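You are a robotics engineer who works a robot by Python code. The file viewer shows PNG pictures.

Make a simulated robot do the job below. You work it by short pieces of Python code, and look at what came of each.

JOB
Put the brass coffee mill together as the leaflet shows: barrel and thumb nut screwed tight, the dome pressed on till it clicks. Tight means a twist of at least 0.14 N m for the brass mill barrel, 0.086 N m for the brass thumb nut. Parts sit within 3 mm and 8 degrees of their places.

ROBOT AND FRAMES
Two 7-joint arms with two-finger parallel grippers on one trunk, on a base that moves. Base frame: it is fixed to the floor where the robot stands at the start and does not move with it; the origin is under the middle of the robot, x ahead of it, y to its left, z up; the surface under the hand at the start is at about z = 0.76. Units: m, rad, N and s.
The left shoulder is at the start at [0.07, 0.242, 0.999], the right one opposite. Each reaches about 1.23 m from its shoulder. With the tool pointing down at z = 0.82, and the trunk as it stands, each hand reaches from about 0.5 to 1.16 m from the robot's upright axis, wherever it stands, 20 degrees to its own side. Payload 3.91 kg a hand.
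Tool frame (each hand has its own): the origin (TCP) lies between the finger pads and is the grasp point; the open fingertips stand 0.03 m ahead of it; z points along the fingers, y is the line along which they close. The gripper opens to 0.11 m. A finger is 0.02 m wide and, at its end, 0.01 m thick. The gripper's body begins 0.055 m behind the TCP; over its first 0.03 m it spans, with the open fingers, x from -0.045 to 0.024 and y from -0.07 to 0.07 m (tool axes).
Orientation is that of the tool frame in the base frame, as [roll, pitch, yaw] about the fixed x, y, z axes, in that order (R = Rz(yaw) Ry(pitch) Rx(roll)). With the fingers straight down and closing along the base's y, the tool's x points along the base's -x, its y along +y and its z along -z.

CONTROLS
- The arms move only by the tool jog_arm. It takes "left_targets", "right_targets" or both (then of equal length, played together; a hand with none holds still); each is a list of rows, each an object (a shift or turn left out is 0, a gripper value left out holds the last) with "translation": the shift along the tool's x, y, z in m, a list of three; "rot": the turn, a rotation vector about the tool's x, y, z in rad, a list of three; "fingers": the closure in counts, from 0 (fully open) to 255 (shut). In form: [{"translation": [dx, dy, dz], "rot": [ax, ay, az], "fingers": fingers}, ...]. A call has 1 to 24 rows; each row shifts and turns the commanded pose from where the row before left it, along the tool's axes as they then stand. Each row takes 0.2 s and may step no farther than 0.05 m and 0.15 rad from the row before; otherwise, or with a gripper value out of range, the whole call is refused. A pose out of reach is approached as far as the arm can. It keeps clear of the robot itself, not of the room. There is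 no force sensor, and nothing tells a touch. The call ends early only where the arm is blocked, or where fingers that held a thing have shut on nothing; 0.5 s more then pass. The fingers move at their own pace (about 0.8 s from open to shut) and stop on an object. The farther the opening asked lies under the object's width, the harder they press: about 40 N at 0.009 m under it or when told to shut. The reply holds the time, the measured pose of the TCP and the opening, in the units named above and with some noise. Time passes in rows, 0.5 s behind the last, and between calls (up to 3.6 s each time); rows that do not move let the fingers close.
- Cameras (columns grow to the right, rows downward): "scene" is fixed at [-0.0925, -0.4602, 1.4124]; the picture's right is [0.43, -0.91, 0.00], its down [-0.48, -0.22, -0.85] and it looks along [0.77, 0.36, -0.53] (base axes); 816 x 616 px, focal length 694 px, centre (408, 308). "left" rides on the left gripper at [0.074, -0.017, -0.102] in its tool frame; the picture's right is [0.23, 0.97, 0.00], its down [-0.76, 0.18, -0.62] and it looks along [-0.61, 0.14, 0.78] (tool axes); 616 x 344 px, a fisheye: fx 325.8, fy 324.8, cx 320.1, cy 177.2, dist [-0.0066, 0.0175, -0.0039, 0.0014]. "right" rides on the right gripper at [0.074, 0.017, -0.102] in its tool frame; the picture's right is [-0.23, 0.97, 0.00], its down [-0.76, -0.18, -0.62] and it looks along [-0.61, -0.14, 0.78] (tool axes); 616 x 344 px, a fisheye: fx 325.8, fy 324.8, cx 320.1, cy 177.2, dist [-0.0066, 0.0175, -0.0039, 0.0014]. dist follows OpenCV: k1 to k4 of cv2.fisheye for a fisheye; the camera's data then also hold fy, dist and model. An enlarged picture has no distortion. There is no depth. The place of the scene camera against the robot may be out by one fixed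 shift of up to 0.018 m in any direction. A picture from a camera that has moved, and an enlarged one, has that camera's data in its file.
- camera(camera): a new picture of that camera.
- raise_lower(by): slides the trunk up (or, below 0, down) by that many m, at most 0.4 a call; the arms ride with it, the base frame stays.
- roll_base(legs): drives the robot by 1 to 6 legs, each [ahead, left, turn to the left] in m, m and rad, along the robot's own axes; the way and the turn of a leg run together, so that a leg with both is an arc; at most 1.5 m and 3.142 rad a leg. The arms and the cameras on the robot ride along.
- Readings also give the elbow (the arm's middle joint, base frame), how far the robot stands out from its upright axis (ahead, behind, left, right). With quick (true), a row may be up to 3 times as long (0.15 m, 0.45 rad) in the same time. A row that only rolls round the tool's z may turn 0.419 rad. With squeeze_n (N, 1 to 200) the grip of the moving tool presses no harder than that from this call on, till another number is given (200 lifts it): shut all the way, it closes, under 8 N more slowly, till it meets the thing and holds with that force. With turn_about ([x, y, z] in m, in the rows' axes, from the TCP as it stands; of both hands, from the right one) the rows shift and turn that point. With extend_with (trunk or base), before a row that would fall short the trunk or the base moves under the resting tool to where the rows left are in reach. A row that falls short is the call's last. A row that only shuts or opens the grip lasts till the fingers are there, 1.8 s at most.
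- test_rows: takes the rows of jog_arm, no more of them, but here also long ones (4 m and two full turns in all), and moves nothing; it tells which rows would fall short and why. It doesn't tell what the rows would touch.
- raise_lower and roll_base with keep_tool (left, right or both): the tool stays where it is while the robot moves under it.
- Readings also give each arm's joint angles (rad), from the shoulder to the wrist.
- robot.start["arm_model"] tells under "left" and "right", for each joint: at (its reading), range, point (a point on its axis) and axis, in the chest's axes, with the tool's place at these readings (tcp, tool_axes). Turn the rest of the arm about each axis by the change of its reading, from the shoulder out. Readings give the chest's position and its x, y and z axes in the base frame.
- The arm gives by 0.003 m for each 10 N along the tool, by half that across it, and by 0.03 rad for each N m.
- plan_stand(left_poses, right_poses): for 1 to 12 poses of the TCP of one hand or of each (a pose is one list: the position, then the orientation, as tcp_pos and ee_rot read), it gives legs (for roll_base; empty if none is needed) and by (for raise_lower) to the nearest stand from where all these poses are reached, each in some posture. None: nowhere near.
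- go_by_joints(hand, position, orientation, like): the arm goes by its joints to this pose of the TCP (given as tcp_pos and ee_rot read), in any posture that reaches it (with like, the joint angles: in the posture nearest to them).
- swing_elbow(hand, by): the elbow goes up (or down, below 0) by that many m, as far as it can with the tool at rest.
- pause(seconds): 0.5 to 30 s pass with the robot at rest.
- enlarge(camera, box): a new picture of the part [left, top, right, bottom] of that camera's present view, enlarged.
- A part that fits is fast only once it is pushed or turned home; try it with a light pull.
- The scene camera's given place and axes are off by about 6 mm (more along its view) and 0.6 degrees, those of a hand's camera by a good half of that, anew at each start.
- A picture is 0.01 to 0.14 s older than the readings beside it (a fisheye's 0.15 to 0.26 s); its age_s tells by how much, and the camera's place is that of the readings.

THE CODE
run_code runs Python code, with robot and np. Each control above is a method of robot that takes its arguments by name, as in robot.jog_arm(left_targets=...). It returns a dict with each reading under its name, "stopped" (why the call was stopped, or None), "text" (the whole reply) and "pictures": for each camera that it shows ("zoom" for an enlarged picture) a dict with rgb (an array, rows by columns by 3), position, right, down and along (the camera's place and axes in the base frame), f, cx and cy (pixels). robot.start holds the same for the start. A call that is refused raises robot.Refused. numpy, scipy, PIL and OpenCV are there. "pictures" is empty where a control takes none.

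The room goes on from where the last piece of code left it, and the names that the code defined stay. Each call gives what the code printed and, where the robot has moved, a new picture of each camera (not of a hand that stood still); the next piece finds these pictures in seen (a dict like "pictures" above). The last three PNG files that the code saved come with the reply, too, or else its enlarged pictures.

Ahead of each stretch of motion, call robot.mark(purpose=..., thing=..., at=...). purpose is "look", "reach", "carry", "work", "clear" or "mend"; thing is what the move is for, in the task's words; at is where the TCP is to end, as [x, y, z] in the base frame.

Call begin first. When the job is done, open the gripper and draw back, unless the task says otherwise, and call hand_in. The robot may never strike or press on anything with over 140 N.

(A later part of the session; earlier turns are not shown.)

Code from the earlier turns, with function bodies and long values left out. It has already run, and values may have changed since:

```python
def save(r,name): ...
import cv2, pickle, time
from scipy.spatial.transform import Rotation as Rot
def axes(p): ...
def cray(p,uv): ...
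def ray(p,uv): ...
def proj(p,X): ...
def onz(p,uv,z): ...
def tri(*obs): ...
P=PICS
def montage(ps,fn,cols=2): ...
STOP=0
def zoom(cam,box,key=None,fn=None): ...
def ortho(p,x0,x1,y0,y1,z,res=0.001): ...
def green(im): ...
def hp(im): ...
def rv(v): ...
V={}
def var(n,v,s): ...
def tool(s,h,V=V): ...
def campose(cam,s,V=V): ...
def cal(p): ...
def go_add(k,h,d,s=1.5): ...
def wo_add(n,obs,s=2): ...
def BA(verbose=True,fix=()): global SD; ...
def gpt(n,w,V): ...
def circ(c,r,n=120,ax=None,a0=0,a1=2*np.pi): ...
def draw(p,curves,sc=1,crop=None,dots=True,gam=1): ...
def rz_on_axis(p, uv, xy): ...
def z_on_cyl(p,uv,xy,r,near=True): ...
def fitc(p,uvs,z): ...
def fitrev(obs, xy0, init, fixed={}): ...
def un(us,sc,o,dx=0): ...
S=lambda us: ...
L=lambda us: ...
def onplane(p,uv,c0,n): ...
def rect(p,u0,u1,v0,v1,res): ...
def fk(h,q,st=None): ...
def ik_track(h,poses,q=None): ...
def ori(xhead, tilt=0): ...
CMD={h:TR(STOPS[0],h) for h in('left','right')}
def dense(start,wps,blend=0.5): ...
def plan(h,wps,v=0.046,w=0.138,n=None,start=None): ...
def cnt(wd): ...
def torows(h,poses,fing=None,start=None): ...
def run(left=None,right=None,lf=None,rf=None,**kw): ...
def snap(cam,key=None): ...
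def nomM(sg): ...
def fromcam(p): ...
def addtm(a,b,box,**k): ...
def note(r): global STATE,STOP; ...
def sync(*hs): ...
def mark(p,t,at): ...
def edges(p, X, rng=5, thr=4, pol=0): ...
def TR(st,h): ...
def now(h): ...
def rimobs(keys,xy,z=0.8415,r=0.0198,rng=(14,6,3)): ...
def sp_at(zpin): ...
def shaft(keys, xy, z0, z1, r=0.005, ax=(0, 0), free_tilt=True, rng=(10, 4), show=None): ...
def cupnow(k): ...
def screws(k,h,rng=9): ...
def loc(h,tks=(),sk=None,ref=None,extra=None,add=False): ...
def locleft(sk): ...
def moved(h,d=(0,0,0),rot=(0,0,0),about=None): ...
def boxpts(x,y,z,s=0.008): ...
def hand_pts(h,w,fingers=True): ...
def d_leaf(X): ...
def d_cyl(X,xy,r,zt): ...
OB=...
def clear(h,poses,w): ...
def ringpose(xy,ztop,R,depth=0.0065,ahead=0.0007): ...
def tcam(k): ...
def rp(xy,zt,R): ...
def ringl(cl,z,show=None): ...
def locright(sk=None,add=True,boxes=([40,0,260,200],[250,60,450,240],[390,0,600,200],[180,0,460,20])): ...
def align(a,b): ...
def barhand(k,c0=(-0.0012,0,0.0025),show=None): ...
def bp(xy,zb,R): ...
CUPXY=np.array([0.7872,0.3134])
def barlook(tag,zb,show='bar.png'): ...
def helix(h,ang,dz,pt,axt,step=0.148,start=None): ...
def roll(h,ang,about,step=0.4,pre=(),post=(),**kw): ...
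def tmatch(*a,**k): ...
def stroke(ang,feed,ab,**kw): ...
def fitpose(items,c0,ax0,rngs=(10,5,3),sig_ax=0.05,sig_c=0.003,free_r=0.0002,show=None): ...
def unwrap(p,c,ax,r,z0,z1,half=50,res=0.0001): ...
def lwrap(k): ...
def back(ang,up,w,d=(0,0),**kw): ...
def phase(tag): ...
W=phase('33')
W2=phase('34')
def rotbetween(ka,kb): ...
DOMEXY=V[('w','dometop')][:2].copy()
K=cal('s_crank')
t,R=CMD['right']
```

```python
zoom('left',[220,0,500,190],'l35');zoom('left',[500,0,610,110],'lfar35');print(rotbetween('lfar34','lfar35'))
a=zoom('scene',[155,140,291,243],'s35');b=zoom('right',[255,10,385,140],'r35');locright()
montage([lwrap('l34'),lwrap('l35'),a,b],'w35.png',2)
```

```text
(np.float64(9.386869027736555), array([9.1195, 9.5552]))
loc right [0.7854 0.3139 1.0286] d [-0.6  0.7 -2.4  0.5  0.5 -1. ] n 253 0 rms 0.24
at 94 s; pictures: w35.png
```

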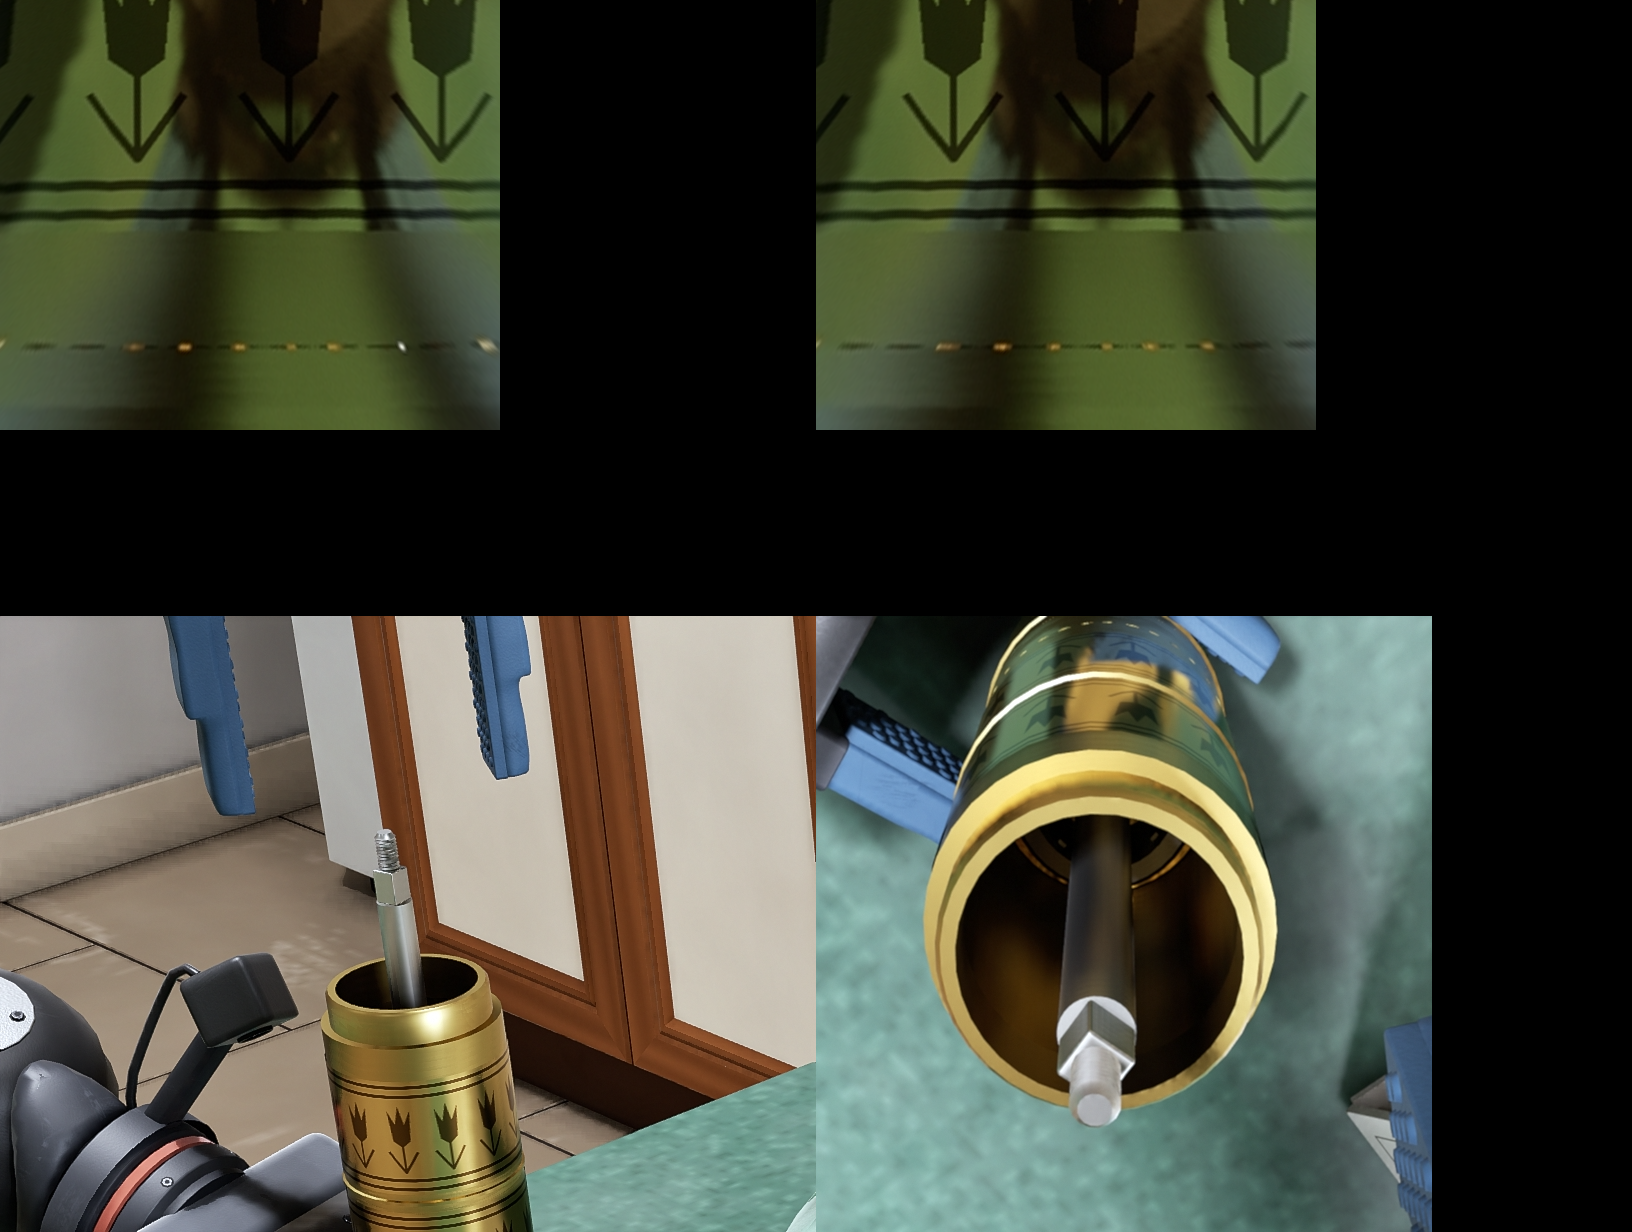

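```python
print('sp top',tri((cal('s35'),(385,832-616)),(cal('r35'),(1093-816,1109-616))))
BT,_=fitpose([(cal('r35'),0.0204,0,0,360,-1),(cal('s35'),0.0204,0,0,360,-1)],[0.7875,0.314,0.94],[0,0,1],rngs=(8,4,3),sig_ax=1e-4,free_r=0.0001)
sync('right');R7=ori(44)
pl=plan('right',[([0.67,0.2,1.035],R7),([0.545,-0.30,0.93],R7),(np.r_[DOMEXY,0.84],R7)]);clear('right',pl,0.066)
print(np.array([p[0] for p in pl[-5:]]))
tr=robot.test_rows(right_targets=torows('right',pl+[(np.r_[DOMEXY,0.795],R7)]));print(tr['text'])
mark('reach','dome',np.r_[DOMEXY,0.796])
if 'every row' in tr['text']: r=run(right=pl)
```

```text
sp top (array([0.7877, 0.3136, 0.986 ]), [0.00030356196028264495, 0.0003035619602828725])
centre [0.7872 0.3132 0.9401] axis [0. 0. 1.] dr mm [ 0.02 -0.09] inl 0.98 [71, 67]
{'leaf': (87, 13), 'arm-leaf': (161, 18), 'table': (50, 18), 'other': (103, 0), '-ikerr': (0, 2), 'knob': (59, 18), 'dome': (14, 18), 'spindle': (29, 0), 'mill': (60, 0)} q [ 2.07  1.25 -2.06  2.32 -1.47  1.46  0.26] n 19
[[ 0.5591 -0.2485  0.9294]
 [ 0.5503 -0.288   0.9115]
 [ 0.5453 -0.3185  0.8814]
 [ 0.5454 -0.329   0.8538]
 [ 0.5455 -0.3342  0.84  ]]
every row is in reach
stop 36 t 99.1 stopped: None chest [0.0089, 0.0007, 0.9983] [0.0083, 0.0005, 1.0]
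  left [0.7864 0.3209 0.7949] err mm [-1.1  1.1 -0.5] rot mrad [ 1.  1. -1.] w 0.0511 q [ 1.17  1.1  -1.26  1.64  2.55 -1.08  1.73] elbow [0.33 0.71 0.9 ]
  right [ 0.5453 -0.3341  0.8404] err mm [-0.2  0.1  0.4] rot mrad [-3.  2. -2.] w 0.0657 q [ 2.07  1.25 -2.04  2.34 -1.46  1.47  0.28] elbow [ 0.25 -0.75  1.08]
at 99 s; pictures: scene, right
```

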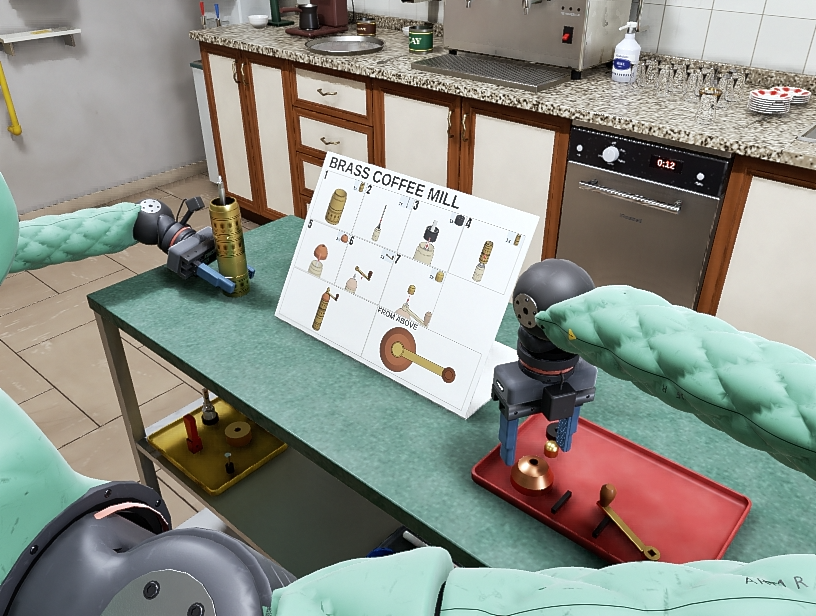

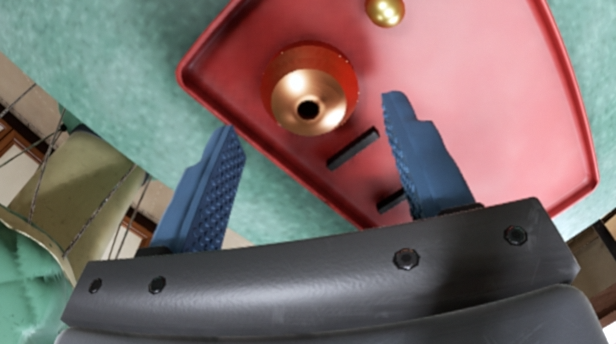

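```python
a=zoom('scene',[465,400,601,503],'s36');b=zoom('right',[215,10,405,180],'r36')
def locright(sk=None,add=False,boxes=([40,0,260,200],[250,60,450,240],[390,0,600,200],[180,0,460,20])):
    ks=[]
    for i,b in enumerate(boxes): ks.append('rT%d_%d'%(i,STOP));zoom('right',b,ks[-1])
    loc('right',ks,sk,ref=None if now('right')[0][1]>0 else['sT2','sT3','sT4'],add=add)
locright();cs,cr=cal('s36'),cal('r36');c12=cal('r12_dome')
dc,_=fitpose([(k,0.0055,0,0,360,-1) for k in(cs,cr,c12)],np.r_[DOMEXY,0.7966],[0,0,1],rngs=(6,4,3),sig_ax=1e-4)
d2,_=fitpose([(k,0.019,0,0,360,0) for k in(cs,cr,c12)],np.r_[dc[:2],0.789],[0,0,1],rngs=(6,4,3),sig_ax=1e-4)
d3,_=fitpose([(cs,0.0266,0,110,270,0),(cr,0.0266,0,-40,140,0),(c12,0.0266,0,-110,20,0)],np.r_[dc[:2],0.7755],[0,0,1],rngs=(5,4,3),sig_ax=1e-4)
d4,_=fitpose([(cs,0.0266,0,120,260,0),(cr,0.0266,0,-10,110,0),(c12,0.0266,0,-100,20,0)],np.r_[dc[:2],0.7635],[0,0,1],rngs=(5,4,3),sig_ax=1e-4)
fp=[boxpts((-.01,.01),(s*0.032,s*0.043),(0.03,0.03),0.003)@R7.T+np.r_[dc[:2],0.796] for s in(1,-1)]
montage([draw(k,fp+[circ(dc,0.0055,20),circ(d2,0.019,40),circ(d3,0.0266,40),circ(d4,0.0266,40)]) for k in(cs,cr)],'d36.png')
```

```text
loc right [ 0.5449 -0.3355  0.8408] d [-0.3 -1.4  0.4  0.7  0.8  0.4] n 58 0 rms 0.27
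centre [ 0.5453 -0.3342  0.7966] axis [0. 0. 1.] dr mm [0.01 0.02 0.  ] inl 1.0 [72, 72, 72]
centre [ 0.5453 -0.3342  0.7897] axis [0. 0. 1.] dr mm [-0.02  0.03  0.  ] inl 0.99 [69, 72, 72]
centre [ 0.5454 -0.3343  0.7756] axis [ 0. -0.  1.] dr mm [0.24 0.22 0.16] inl 1.0 [32, 34, 26]
centre [ 0.5453 -0.3342  0.7634] axis [ 0. -0.  1.] dr mm [0.09 0.14 0.09] inl 0.99 [25, 23, 24]
at 99 s; pictures: d36.png
```

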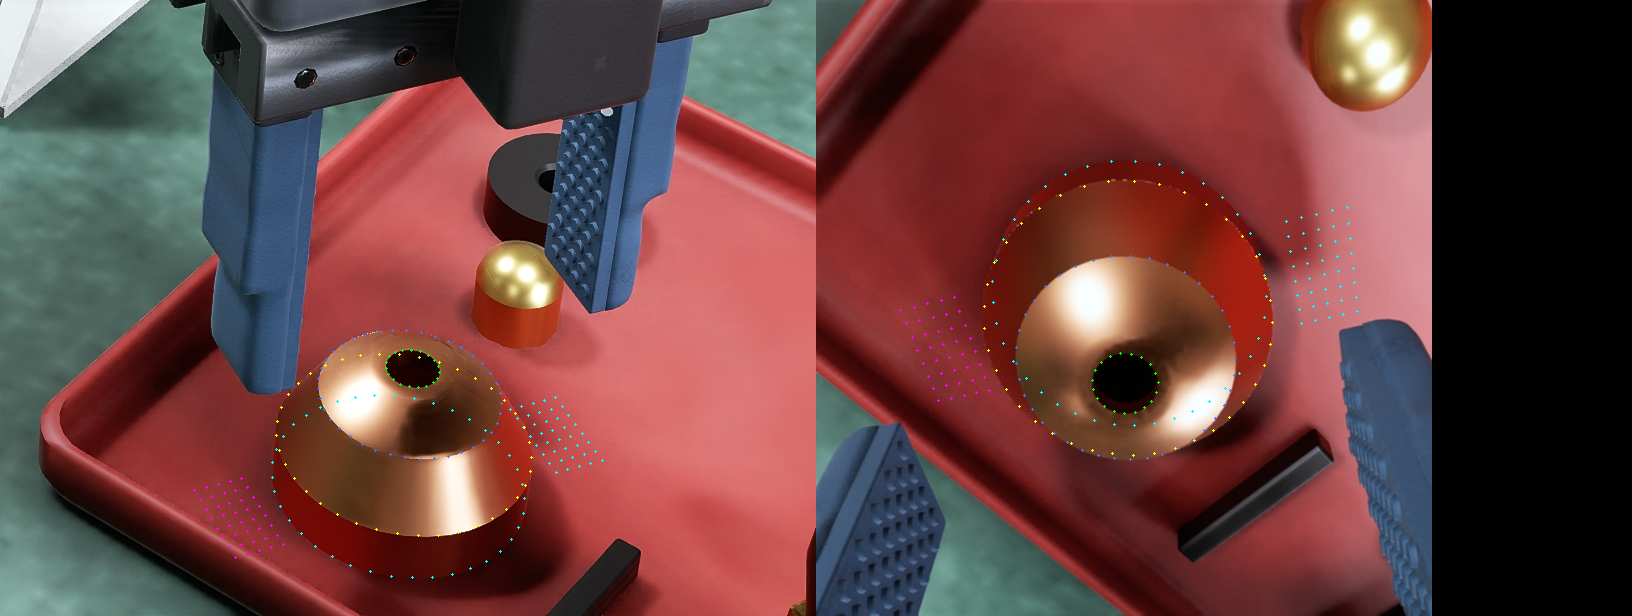

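```python
DOMEXY=dc[:2].copy();sync('right');pl=plan('right',[(np.r_[DOMEXY,0.7962],R7)],v=0.02);n=len(pl)
r=run(right=pl+[pl[-1]],rf={n:255})
```

```text
stop 37 t 101.4 stopped: None chest [0.0079, 0.0007, 0.9981] [0.0082, 0.0006, 1.0]
  left [0.7863 0.3211 0.7949] err mm [-1.1  1.3 -0.5] rot mrad [ 1.  1. -1.] w 0.0511 q [ 1.17  1.1  -1.26  1.64  2.55 -1.08  1.73] elbow [0.33 0.71 0.9 ]
  right [ 0.5451 -0.332   0.7972] err mm [-0.2  2.3  1. ] rot mrad [-0. -1. -1.] w 0.0525 q [ 2.02  1.24 -2.09  2.34 -1.54  1.4   0.3 ] elbow [ 0.27 -0.74  1.07]
at 101 s; pictures: scene, right
```

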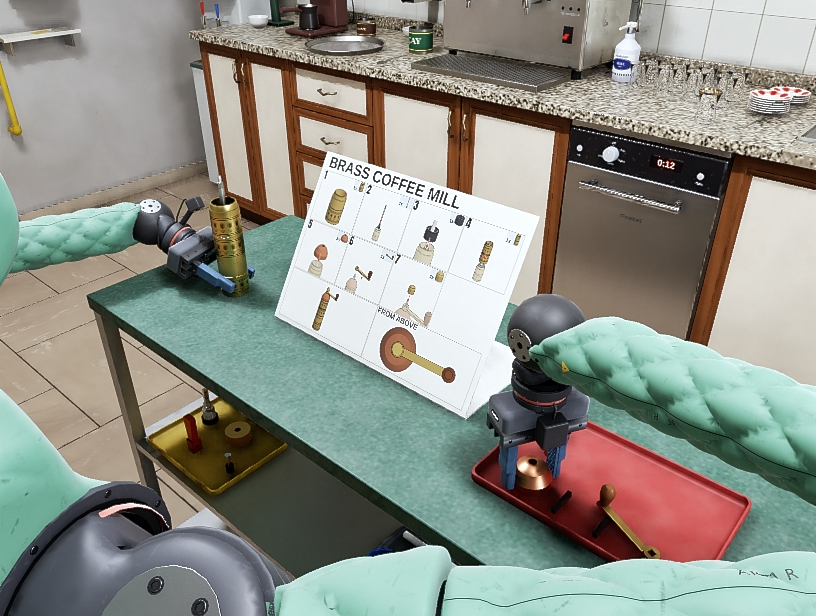

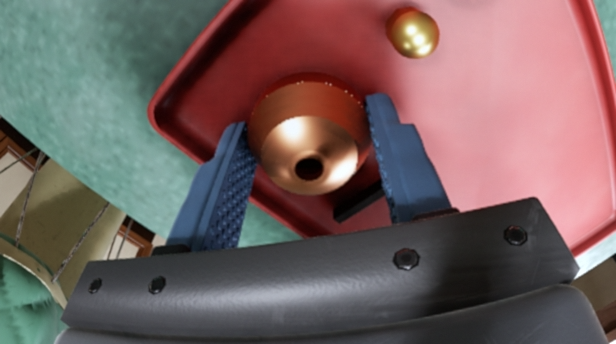

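```python
def domehand(k,c0=(0,0,0),show=None):
    c=tcam(k);c1,_=fitpose([(c,0.0055,0,0,360,-1)],c0,[0,0,-1.],rngs=(14,8,4),sig_ax=0.001,sig_c=0.001,free_r=1e-5)
    return fitpose([(c,0.0055,0,0,360,-1),(c,0.019,-0.0069,0,360,0),(c,0.0268,-0.021,120,230,0),(c,0.0267,-0.0332,125,220,0)],c1,[0,0,-1.],rngs=(6,4,3),sig_ax=0.02,free_r=0.00003,show=show)
zoom('right',[225,60,395,230],'r37');DC,DA=domehand('r37',show='d37.png');locright();t,R=now('right');print(t+R@DC,R@DA)
sync('right');MILLXY=np.array([0.7875,0.3135])
pl=plan('right',[(t+[0,0,0.13],R),([0.69,0.2,1.04],R7),(np.r_[MILLXY,1.032],R7)],v=0.047);clear('right',pl,0.053)
print(np.array([p[0] for p in pl[:4]]),np.array([p[0] for p in pl[-4:]]))
tr=robot.test_rows(right_targets=torows('right',pl));print(tr['text'])
```

```text
centre [-0.0009  0.0005 -0.0012] axis [ 0.      0.0003 -1.    ] dr mm [0.] inl 1.0 [72]
centre [-0.0013  0.0003 -0.0006] axis [-0.0015  0.0129 -0.9999] dr mm [ 0.03 -0.01  0.01 -0.02] inl 1.0 [72, 70, 22, 19]
loc right [ 0.5453 -0.332   0.7968] d [ 0.2 -0.  -0.4 -0.2 -0.2 -0. ] n 36 0 rms 0.16
[ 0.5446 -0.3332  0.7974] [ 0.0069 -0.0096  0.9999]
{'leaf': (84, 5), 'arm-leaf': (152, 0), 'table': (25, 0), 'other': (95, 18), '-ikerr': (0, 16), 'knob': (61, 0), 'dome': (0, 0), 'spindle': (27, 17), 'mill': (62, 18)} q [ 2.   -0.14 -1.78  1.07 -1.07  1.55  0.38] n 19
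[[ 0.5453 -0.332   0.8155]
 [ 0.5453 -0.332   0.8529]
 [ 0.55   -0.3151  0.894 ]
 [ 0.5603 -0.2772  0.9191]] [[0.7278 0.2418 1.0361]
 [0.7571 0.2781 1.0345]
 [0.7774 0.3017 1.0328]
 [0.7875 0.3135 1.032 ]]
every row is in reach
at 101 s; pictures: scene, d37.png
```

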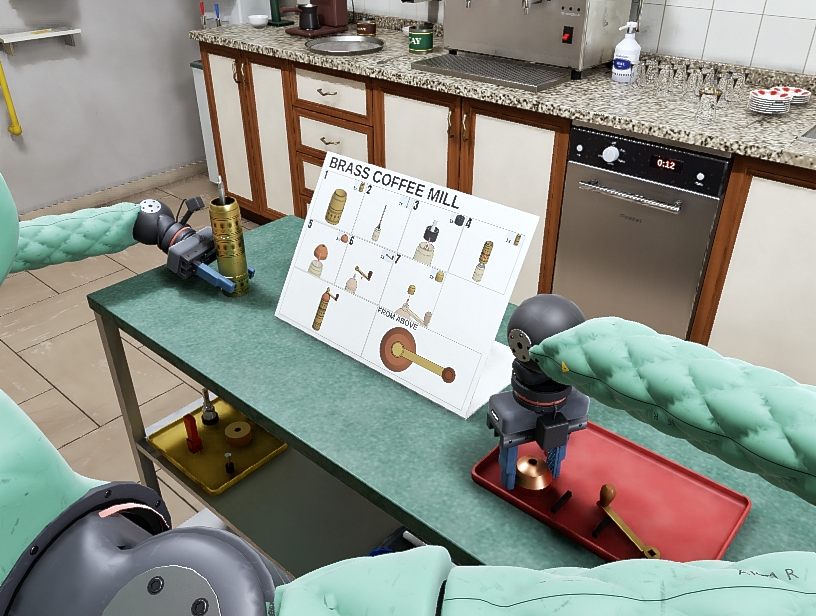

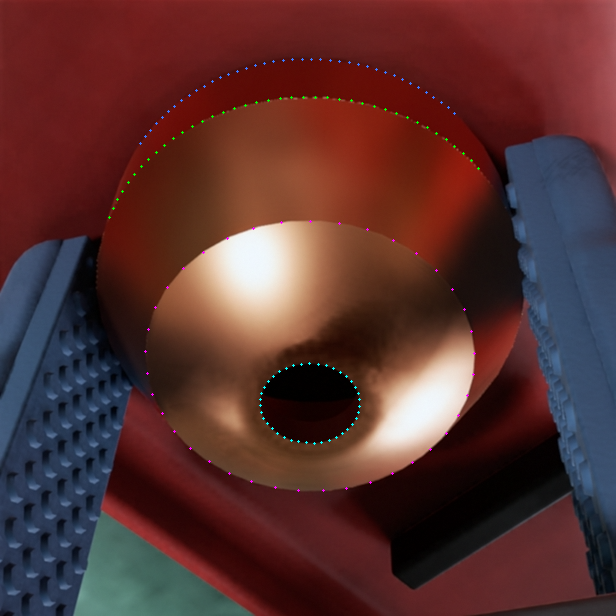

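```python
mark('carry','dome',np.r_[MILLXY,0.9625]);r=run(right=pl)
```

```text
stop 38 t 106.2 stopped: None chest [0.0094, 0.0059, 0.9988] [0.0106, 0.0056, 0.9999]
  left [0.787  0.3205 0.7949] err mm [-0.4  0.7 -0.4] rot mrad [1. 1. 0.] w 0.0511 q [ 1.17  1.1  -1.26  1.65  2.54 -1.07  1.74] elbow [0.33 0.71 0.9 ]
  right [0.7868 0.3135 1.0347] err mm [-0.7 -0.   2.7] rot mrad [-1. -1. -2.] w 0.0525 q [ 2.02 -0.12 -1.78  1.11 -1.06  1.54  0.41] elbow [ 0.55 -0.14  1.23]
at 106 s; pictures: scene, right
```

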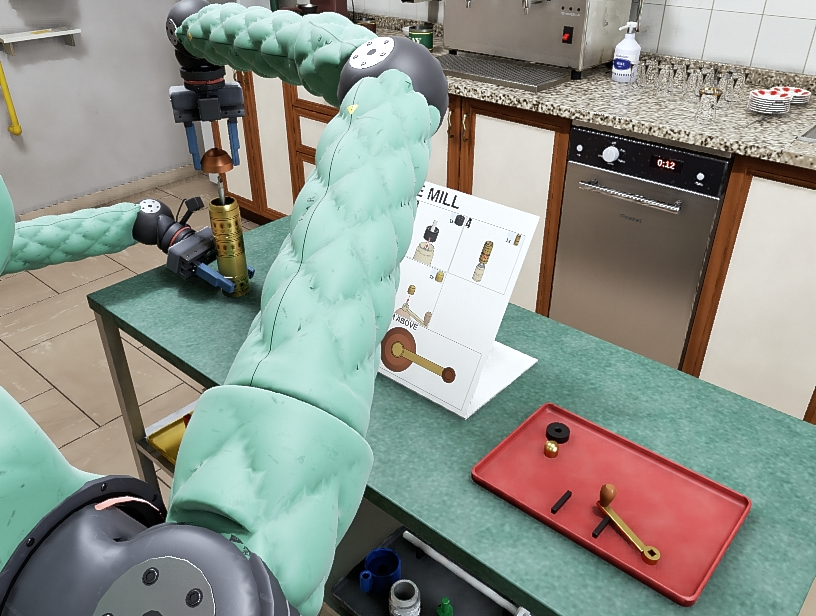

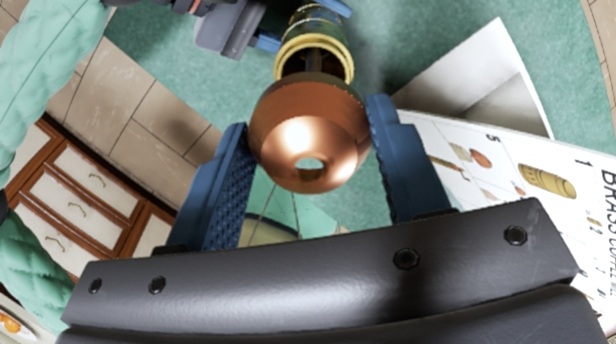

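```python
def domelook(tag):
    zoom('scene',[155,125,291,228],'s'+tag);zoom('right',[225,60,395,230],'r'+tag);zoom('right',[250,0,380,110],'rb'+tag);zoom('scene',[160,195,296,298],'sc'+tag)
    c,a=domehand('r'+tag,DC);locright();t,R=now('right');w=t+R@c;ax=R@a;print('dome top',w,ax);cs=cal('s'+tag)
    return c,a,w,ax,cs
DC,DA,w,ax,cs=domelook('38');cr=cal('rb38')
bt,_=fitpose([(cs,0.0204,0,0,360,-1),(cs,0.026,-0.01,150,290,0),(cr,0.026,-0.01,0,110,0)],[0.7872,0.3132,0.9401],[0,0,1],rngs=(8,4,3),sig_ax=1e-4,free_r=0.00003,sig_c=0.001)
w2,ax2=fitpose([(cs,0.0055,0,0,360,-1),(cs,0.019,-0.0069,140,300,0),(cs,0.0268,-0.021,160,280,0),(cs,0.0267,-0.0332,160,280,0)],w,ax,rngs=(8,4,3),sig_ax=0.02,free_r=0.00003,sig_c=0.0005)
cv=[circ(w,0.0055,20,ax),circ(w-0.0332*ax,0.0267,50,ax),circ(bt,0.0204,50),circ(bt-[0,0,0.01],0.026,50),circ([0.7877,0.3136,0.986],0.002,10)]
montage([draw(cs,cv),draw(cr,cv)],'d38.png')
```

```text
centre [ 0.0016  0.0005 -0.0011] axis [ 0.0002 -0.0001 -1.    ] dr mm [0.] inl 0.7 [34]
centre [0.0009 0.0005 0.0004] axis [-0.0271 -0.0479 -0.9985] dr mm [-0.03 -0.    0.    0.  ] inl 0.59 [35, 18, 8, 3]
loc right [0.7868 0.3143 1.0341] d [ 0.1  0.8 -0.6 -0.5  0.5  0.6] n 102 0 rms 0.2
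dome top [0.7878 0.3145 1.0337] [-0.0536  0.0173  0.9984]
centre [0.7869 0.3131 0.9402] axis [0. 0. 1.] dr mm [-0.03 -0.01  0.01] inl 1.0 [67, 28, 22]
centre [0.7881 0.3142 1.0335] axis [ 0.0064 -0.0076  1.    ] dr mm [-0.02  0.01  0.01 -0.01] inl 0.99 [70, 31, 23, 24]
at 106 s; pictures: d38.png
```

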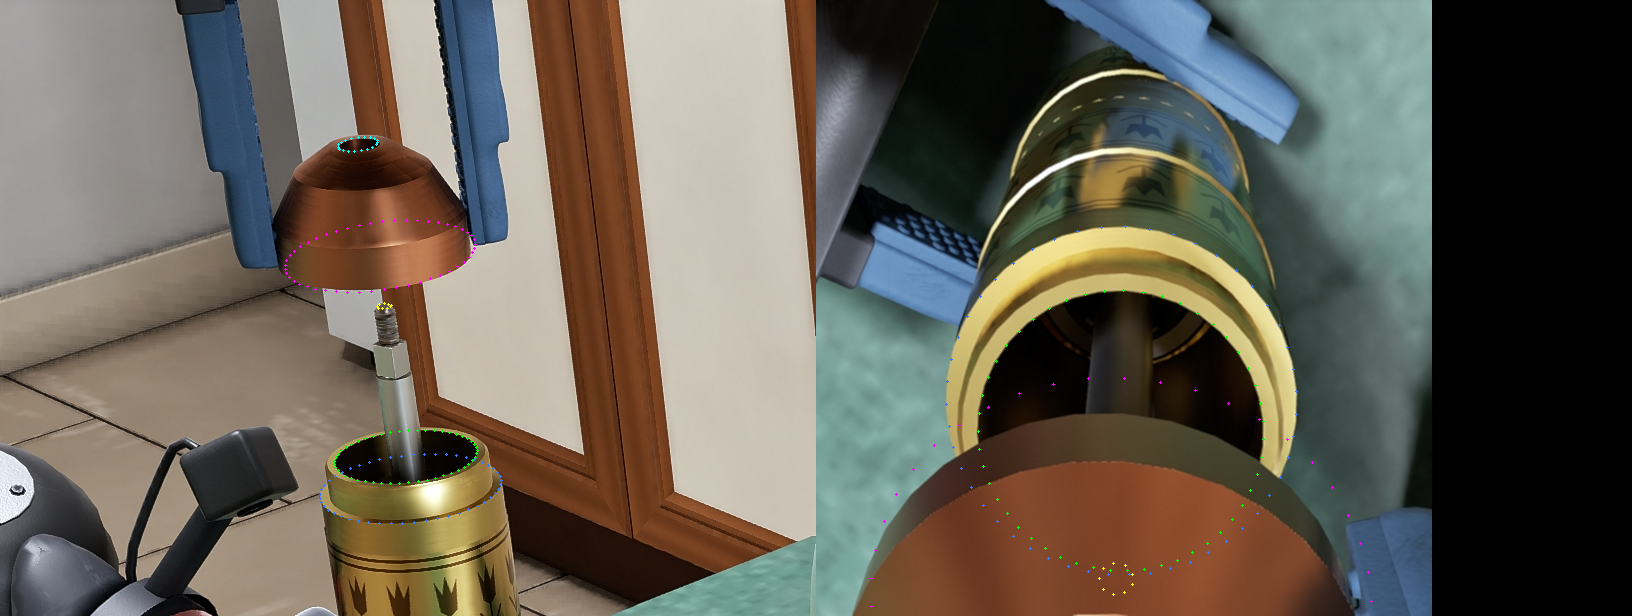

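```python
def domehand(k,c0,a0=(-0.0015,0.012,-1),show=None):
    c=tcam(k)
    return fitpose([(c,0.0055,0,0,360,0),(c,0.019,-0.0069,0,360,0),(c,0.0268,-0.021,120,230,0),(c,0.0267,-0.0332,125,220,0)],c0,a0,rngs=(7,4,3),sig_ax=0.02,free_r=0.00003,show=show)
DC,DA=domehand('r38',[-0.0013,0.0003,-0.0006],show='d38.png');t,R=now('right');w=t+R@DC;ax=R@DA;print(w,ax)
```

```text
centre [-0.0013  0.0003 -0.0005] axis [-0.0034  0.0128 -0.9999] dr mm [ 0.08 -0.01 -0.   -0.01] inl 0.98 [64, 66, 22, 19]
[0.7861 0.3131 1.0346] [ 0.0056 -0.01    0.9999]
at 106 s; pictures: d38.png
```

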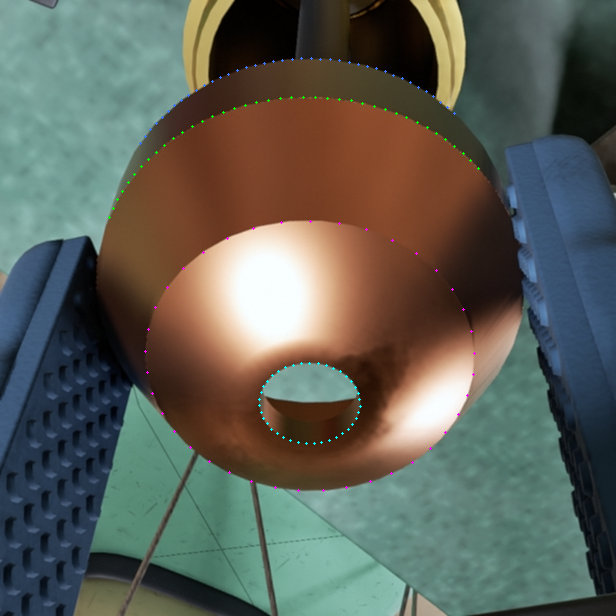

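```python
sync('right');t,R=CMD['right'];R8=align(R@DA,[0,0,1])@R
def dp(xy,zt,R): return (np.r_[xy,zt]-R@DC,R)
r=run(right=plan('right',[dp([0.7874,0.3135],1.005,R8),dp([0.7874,0.3135],0.983,R8)],v=0.014))
```

```text
stop 39 t 107.8 stopped: None chest [0.0095, 0.0058, 0.9988] [0.0106, 0.0056, 0.9999]
  left [0.787  0.3206 0.7949] err mm [-0.4  0.8 -0.4] rot mrad [1. 1. 1.] w 0.0511 q [ 1.17  1.1  -1.26  1.65  2.54 -1.07  1.74] elbow [0.33 0.71 0.9 ]
  right [0.7876 0.3116 0.9828] err mm [-0.5 -3.1  0.3] rot mrad [ 3. -2. -0.] w 0.0525 q [ 1.98 -0.11 -1.81  1.16 -1.1   1.48  0.44] elbow [ 0.56 -0.15  1.21]
at 108 s; pictures: scene, right
```

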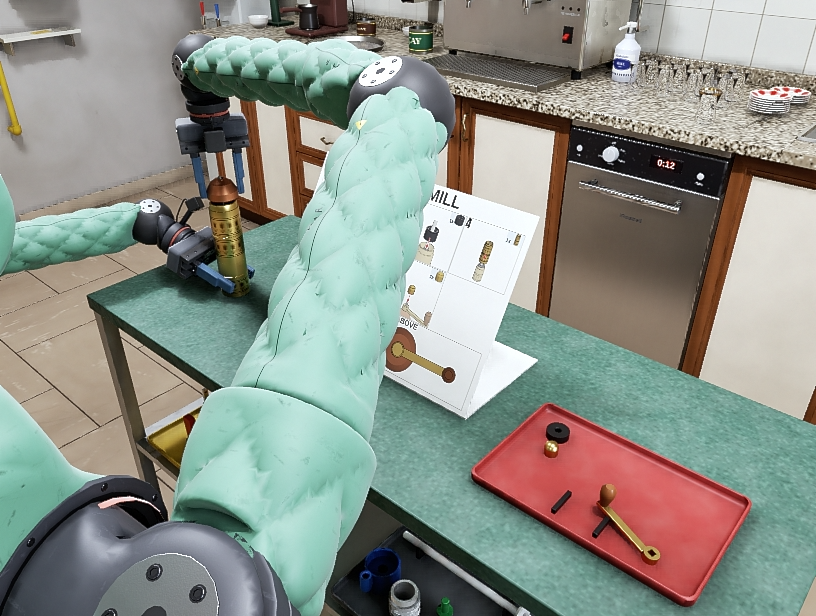

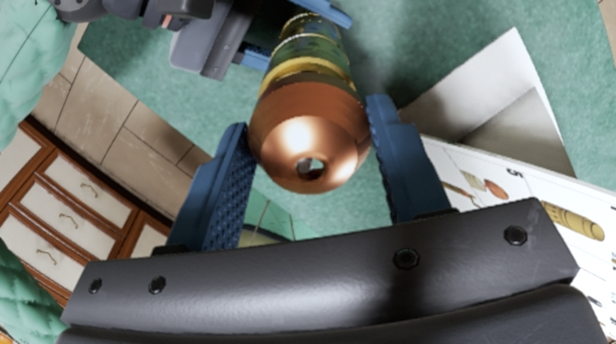

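```python
DC,DA,w,ax,cs=domelook('39');cr=cal('rb39')
bt,_=fitpose([(cs,0.026,-0.01,150,290,0),(cr,0.026,-0.01,0,110,0)],[0.787,0.3131,0.9401],[0,0,1],rngs=(8,4,3),sig_ax=1e-4,free_r=0.00003,sig_c=0.001)
montage([draw(cs,[],2,(240,240,560,548)),P['r39'],draw(cr,[circ(bt-[0,0,0.01],0.026,50)])],'d39.png',3)
```

```text
centre [-0.0014  0.0003 -0.0005] axis [-0.0037  0.0126 -0.9999] dr mm [ 0.07 -0.01 -0.   -0.02] inl 0.95 [71, 65, 22, 19]
loc right [0.7886 0.3126 0.9846] d [ 0.9  1.   1.8 -0.1  0.1  0.4] n 84 0 rms 0.29
dome top [0.7878 0.3115 0.985 ] [-0.0023 -0.0034  1.    ]
centre [0.7873 0.3132 0.9401] axis [-0.  0.  1.] dr mm [-0. -0.] inl 0.98 [28, 22]
at 108 s; pictures: d39.png
```

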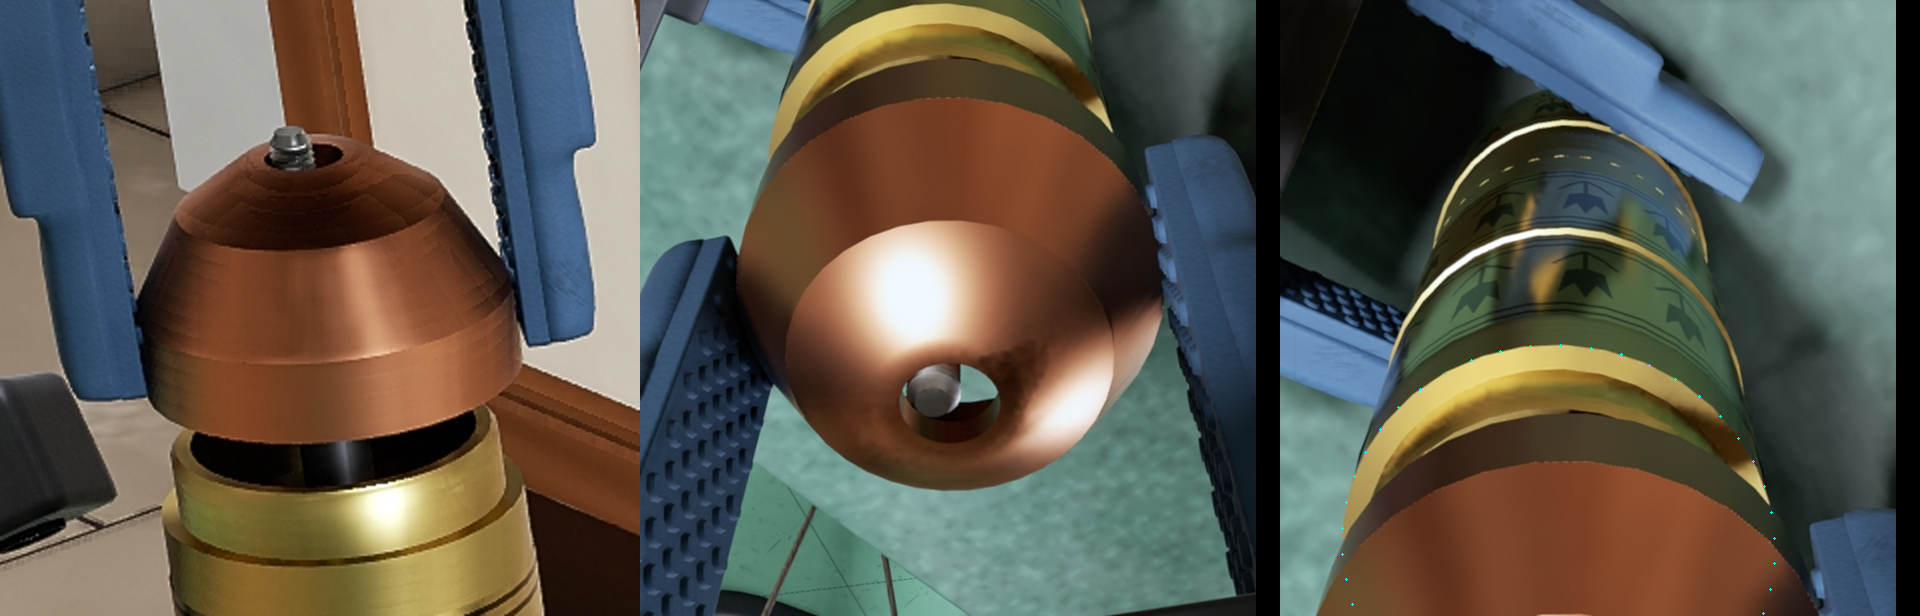

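```python
cr=cal('r39');tip,e1=tri((cs,un([(287,131)],2,(240,240))[0]),(cr,(934-640,401)));hole,e2=tri((cs,un([(303,156)],2,(240,240))[0]),(cr,(950-640,403)));print(tip,e1,hole,e2,tip-hole)
d=tip-hole;sync('right')
r=run(right=[moved('right',[d[0],d[1],-0.003])])
```

```text
[0.7878 0.3137 0.9861] [0.0002144139973688194, 0.00021441399736886254] [0.7867 0.3108 0.9832] [3.316441001917246e-05, 3.3164410019295036e-05] [0.0011 0.0029 0.0029]
stop 40 t 108.3 stopped: None chest [0.0095, 0.0059, 0.9988] [0.0106, 0.0057, 0.9999]
  left [0.7871 0.3205 0.7949] err mm [-0.3  0.7 -0.4] rot mrad [0. 1. 1.] w 0.0511 q [ 1.17  1.1  -1.26  1.65  2.54 -1.07  1.74] elbow [0.33 0.71 0.9 ]
  right [0.7891 0.3145 0.9795] err mm [-0.6 -1.  -2.1] rot mrad [ 0.  0. -1.] w 0.0525 q [ 1.98 -0.12 -1.81  1.15 -1.1   1.48  0.43] elbow [ 0.56 -0.14  1.21]
at 108 s; pictures: scene, right
```

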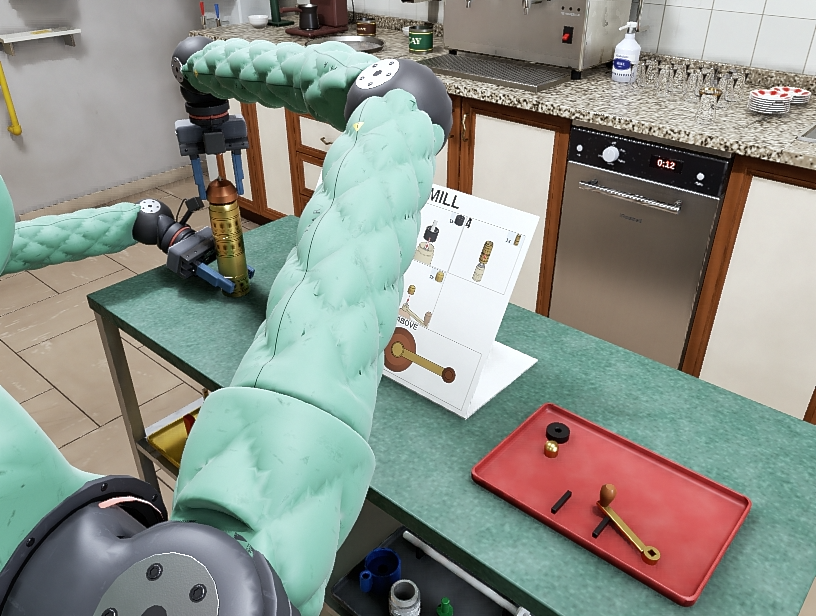

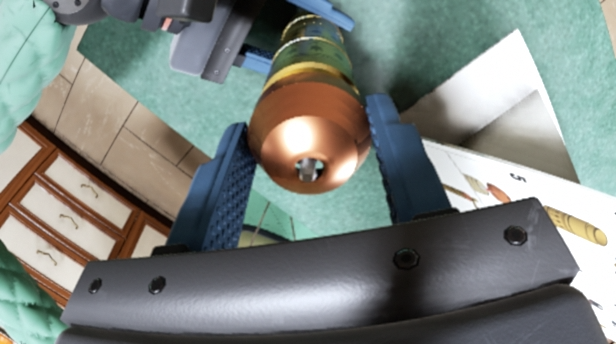

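```python
DC,DA,w,ax,cs=domelook('40');cr=cal('rb40')
bt,_=fitpose([(cs,0.026,-0.01,150,290,0),(cr,0.026,-0.01,0,110,0)],[0.787,0.3131,0.9401],[0,0,1],rngs=(8,4,3),sig_ax=1e-4,free_r=0.00003,sig_c=0.001)
montage([draw(cs,[],4,(310,270,464,424)),draw(P['r40'],[],3,(205,300,410,505))],'d40.png',2)
```

```text
centre [-0.0013  0.0003 -0.0005] axis [-0.003   0.0121 -0.9999] dr mm [ 0.07 -0.01 -0.   -0.01] inl 0.94 [67, 64, 22, 19]
loc right [0.789  0.3146 0.9807] d [-0.2  0.1  1.3  0.1  0.6  1.2] n 77 0 rms 0.21
dome top [0.7882 0.3135 0.9812] [-0.0013 -0.0032  1.    ]
centre [0.7873 0.3133 0.9401] axis [ 0. -0.  1.] dr mm [ 0. -0.] inl 0.96 [28, 21]
at 108 s; pictures: d40.png
```

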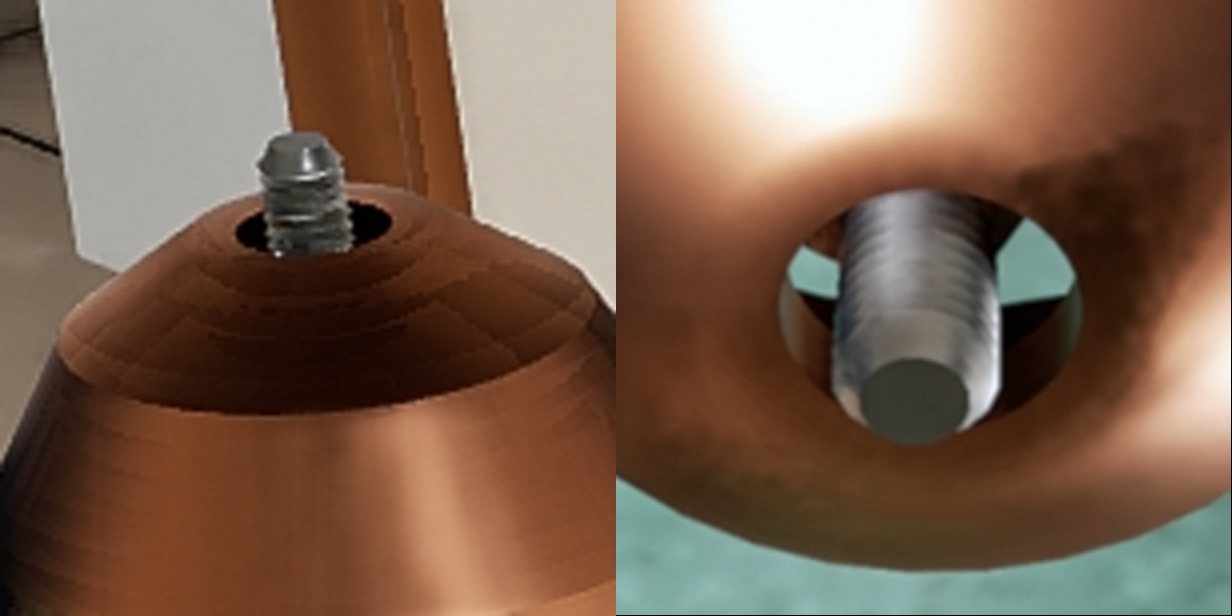

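```python
cr=cal('r40');tip,e1=tri((cs,un([(297,139)],4,(310,270))[0]),(cr,un([(914,401)],3,(205,300),616)[0]));hole,e2=tri((cs,un([(313,228)],4,(310,270))[0]),(cr,(310,403)));print(tip,e1,hole,e2,tip-hole)
d=tip-hole
if np.abs(d[:2]).max()<0.001:
    d[:2]+=[-0.0001,-0.0001]
    r=run(right=[moved('right',[d[0],d[1],-z]) for z in(0.001,0.004,0.008,0.012)])
```

```text
[0.7879 0.3138 0.9863] [6.1110900174705e-05, 6.111090017476736e-05] [0.7874 0.313  0.9799] [4.2130970644832506e-05, 4.2130970644706204e-05] [0.0005 0.0008 0.0064]
stop 41 t 109.5 stopped: None chest [0.0091, 0.0057, 0.9989] [0.0102, 0.0055, 0.9999]
  left [0.787  0.3206 0.7949] err mm [-0.4  0.8 -0.4] rot mrad [1. 0. 1.] w 0.0511 q [ 1.17  1.1  -1.26  1.65  2.54 -1.07  1.74] elbow [0.33 0.71 0.91]
  right [0.79   0.3168 0.9709] err mm [-0.   0.6  1.3] rot mrad [-2. -0. -0.] w 0.0525 q [ 1.97 -0.12 -1.82  1.15 -1.11  1.48  0.43] elbow [ 0.56 -0.14  1.2 ]
at 109 s; pictures: scene, right
```

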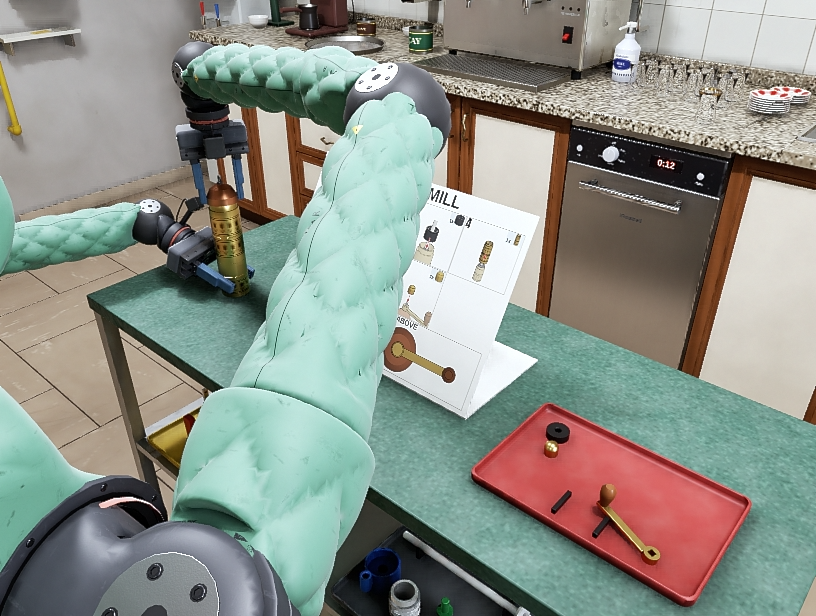

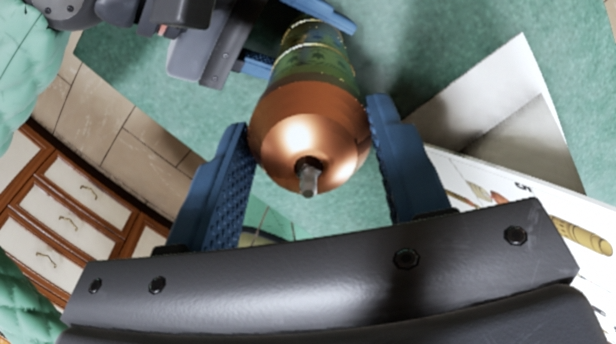

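```python
DC,DA,w,ax,cs=domelook('41');cr=cal('rb41')
def domescene(cs,w,ax=(0,0,1)): return fitpose([(cs,0.019,-0.0069,140,300,0),(cs,0.0268,-0.021,160,280,0),(cs,0.0267,-0.0332,160,280,0)],w,ax,rngs=(10,6,3),sig_ax=0.02,free_r=0.00003,sig_c=0.003)
def swrap(k,z0=0.92,z1=0.96): return unwrap(cal(k),np.r_[0.7873,0.3133,0],[0,0,1],0.0264,z0,z1,70)
montage([draw(cs,[],2,(240,240,560,548)),P['r41'],swrap('s41')],'d41.png',3)
```

```text
centre [-0.0005  0.0004 -0.0004] axis [ 0.0318  0.0148 -0.9994] dr mm [ 0.02  0.    0.   -0.01] inl 0.9 [65, 62, 22, 17]
loc right [0.7899 0.3165 0.9719] d [-0.2 -0.3  1.1  0.7  0.5  0.4] n 75 0 rms 0.19
dome top [0.7897 0.3159 0.9724] [0.0252 0.0212 0.9995]
at 109 s; pictures: none, as the robot has not moved
```

View /workdir/runs/start0/d41.png

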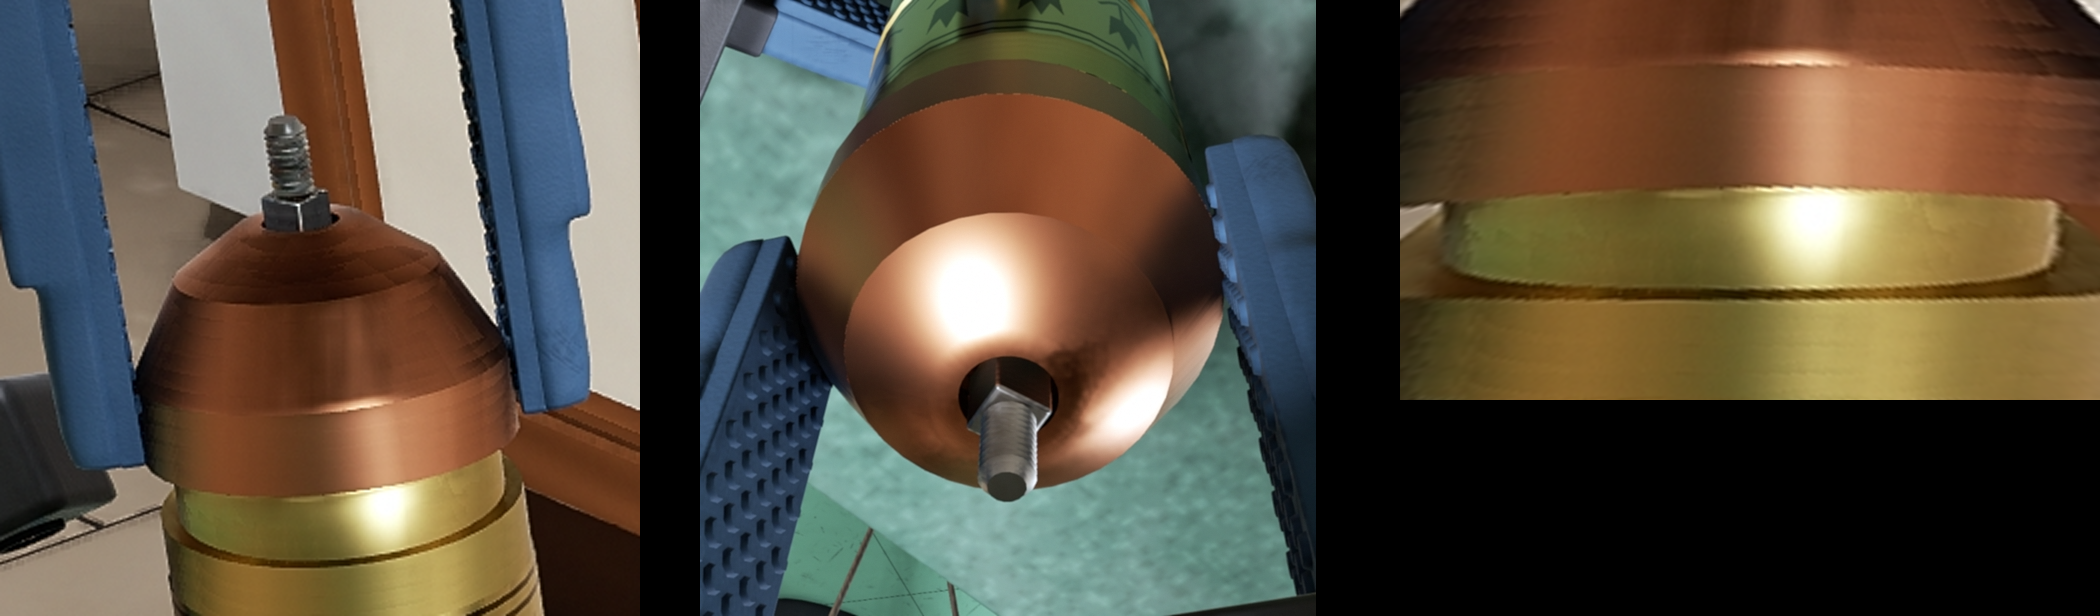

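```python
cr=cal('r41');tip,e1=tri((cs,un([(284,120)],2,(240,240))[0]),(cr,(1007-700,487)));print(tip,e1)
w,ax=fitpose([(cs,0.019,-0.0069,140,300,0),(cs,0.0268,-0.021,150,290,0),(cs,0.0267,-0.0332,150,290,0),(cr,0.019,-0.0069,0,360,0),(cr,0.0268,-0.021,-10,110,0),(cr,0.0267,-0.0332,0,100,0)],w,ax,rngs=(6,4,3),free_r=0.00003);print('bottom',w-0.0332*ax)
crb=cal('rb41')
bt,_=fitpose([(cs,0.026,-0.01,140,300,0)],[0.7873,0.3133,0.9401],[0,0,1],rngs=(6,4,3),sig_ax=1e-4,free_r=0.00003,sig_c=0.0005)
print(CMD['right'][0],now('right')[0])
```

```text
[0.7895 0.3156 0.9869] [6.352505780833839e-06, 6.352505780871889e-06]
centre [0.7898 0.3159 0.9723] axis [0.0288 0.0225 0.9993] dr mm [ 0.02  0.    0.01 -0.    0.01  0.03] inl 0.98 [30, 19, 27, 62, 24, 19]
bottom [0.7888 0.3152 0.9391]
centre [0.7871 0.3134 0.94  ] axis [ 0. -0.  1.] dr mm [0.01] inl 1.0 [32]
[0.79   0.3162 0.9696] [0.7899 0.3165 0.9719]
at 109 s; pictures: none, as the robot has not moved
```

```python
mark('mend','dome',np.r_[MILLXY,0.9625])
b0=w-0.0332*ax;q=Rot.from_matrix(align(ax,[0,0,1])).as_rotvec()*0.8
r=run(right=[moved('right',[-0.0015,-0.0019,0.003],q,b0)])
```

```text
stop 42 t 110.1 stopped: None chest [0.0095, 0.0057, 0.9987] [0.0106, 0.0055, 0.9999]
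  left [0.7871 0.3206 0.7949] err mm [-0.3  0.8 -0.4] rot mrad [ 1.  2. -2.] w 0.0511 q [ 1.17  1.1  -1.26  1.65  2.54 -1.07  1.74] elbow [0.33 0.71 0.91]
  right [0.7881 0.3142 0.9712] err mm [ 0.2  0.5 -1.4] rot mrad [-3.  3. -0.] w 0.0525 q [ 1.98 -0.11 -1.82  1.18 -1.12  1.45  0.45] elbow [ 0.56 -0.15  1.2 ]
at 110 s; pictures: scene
```

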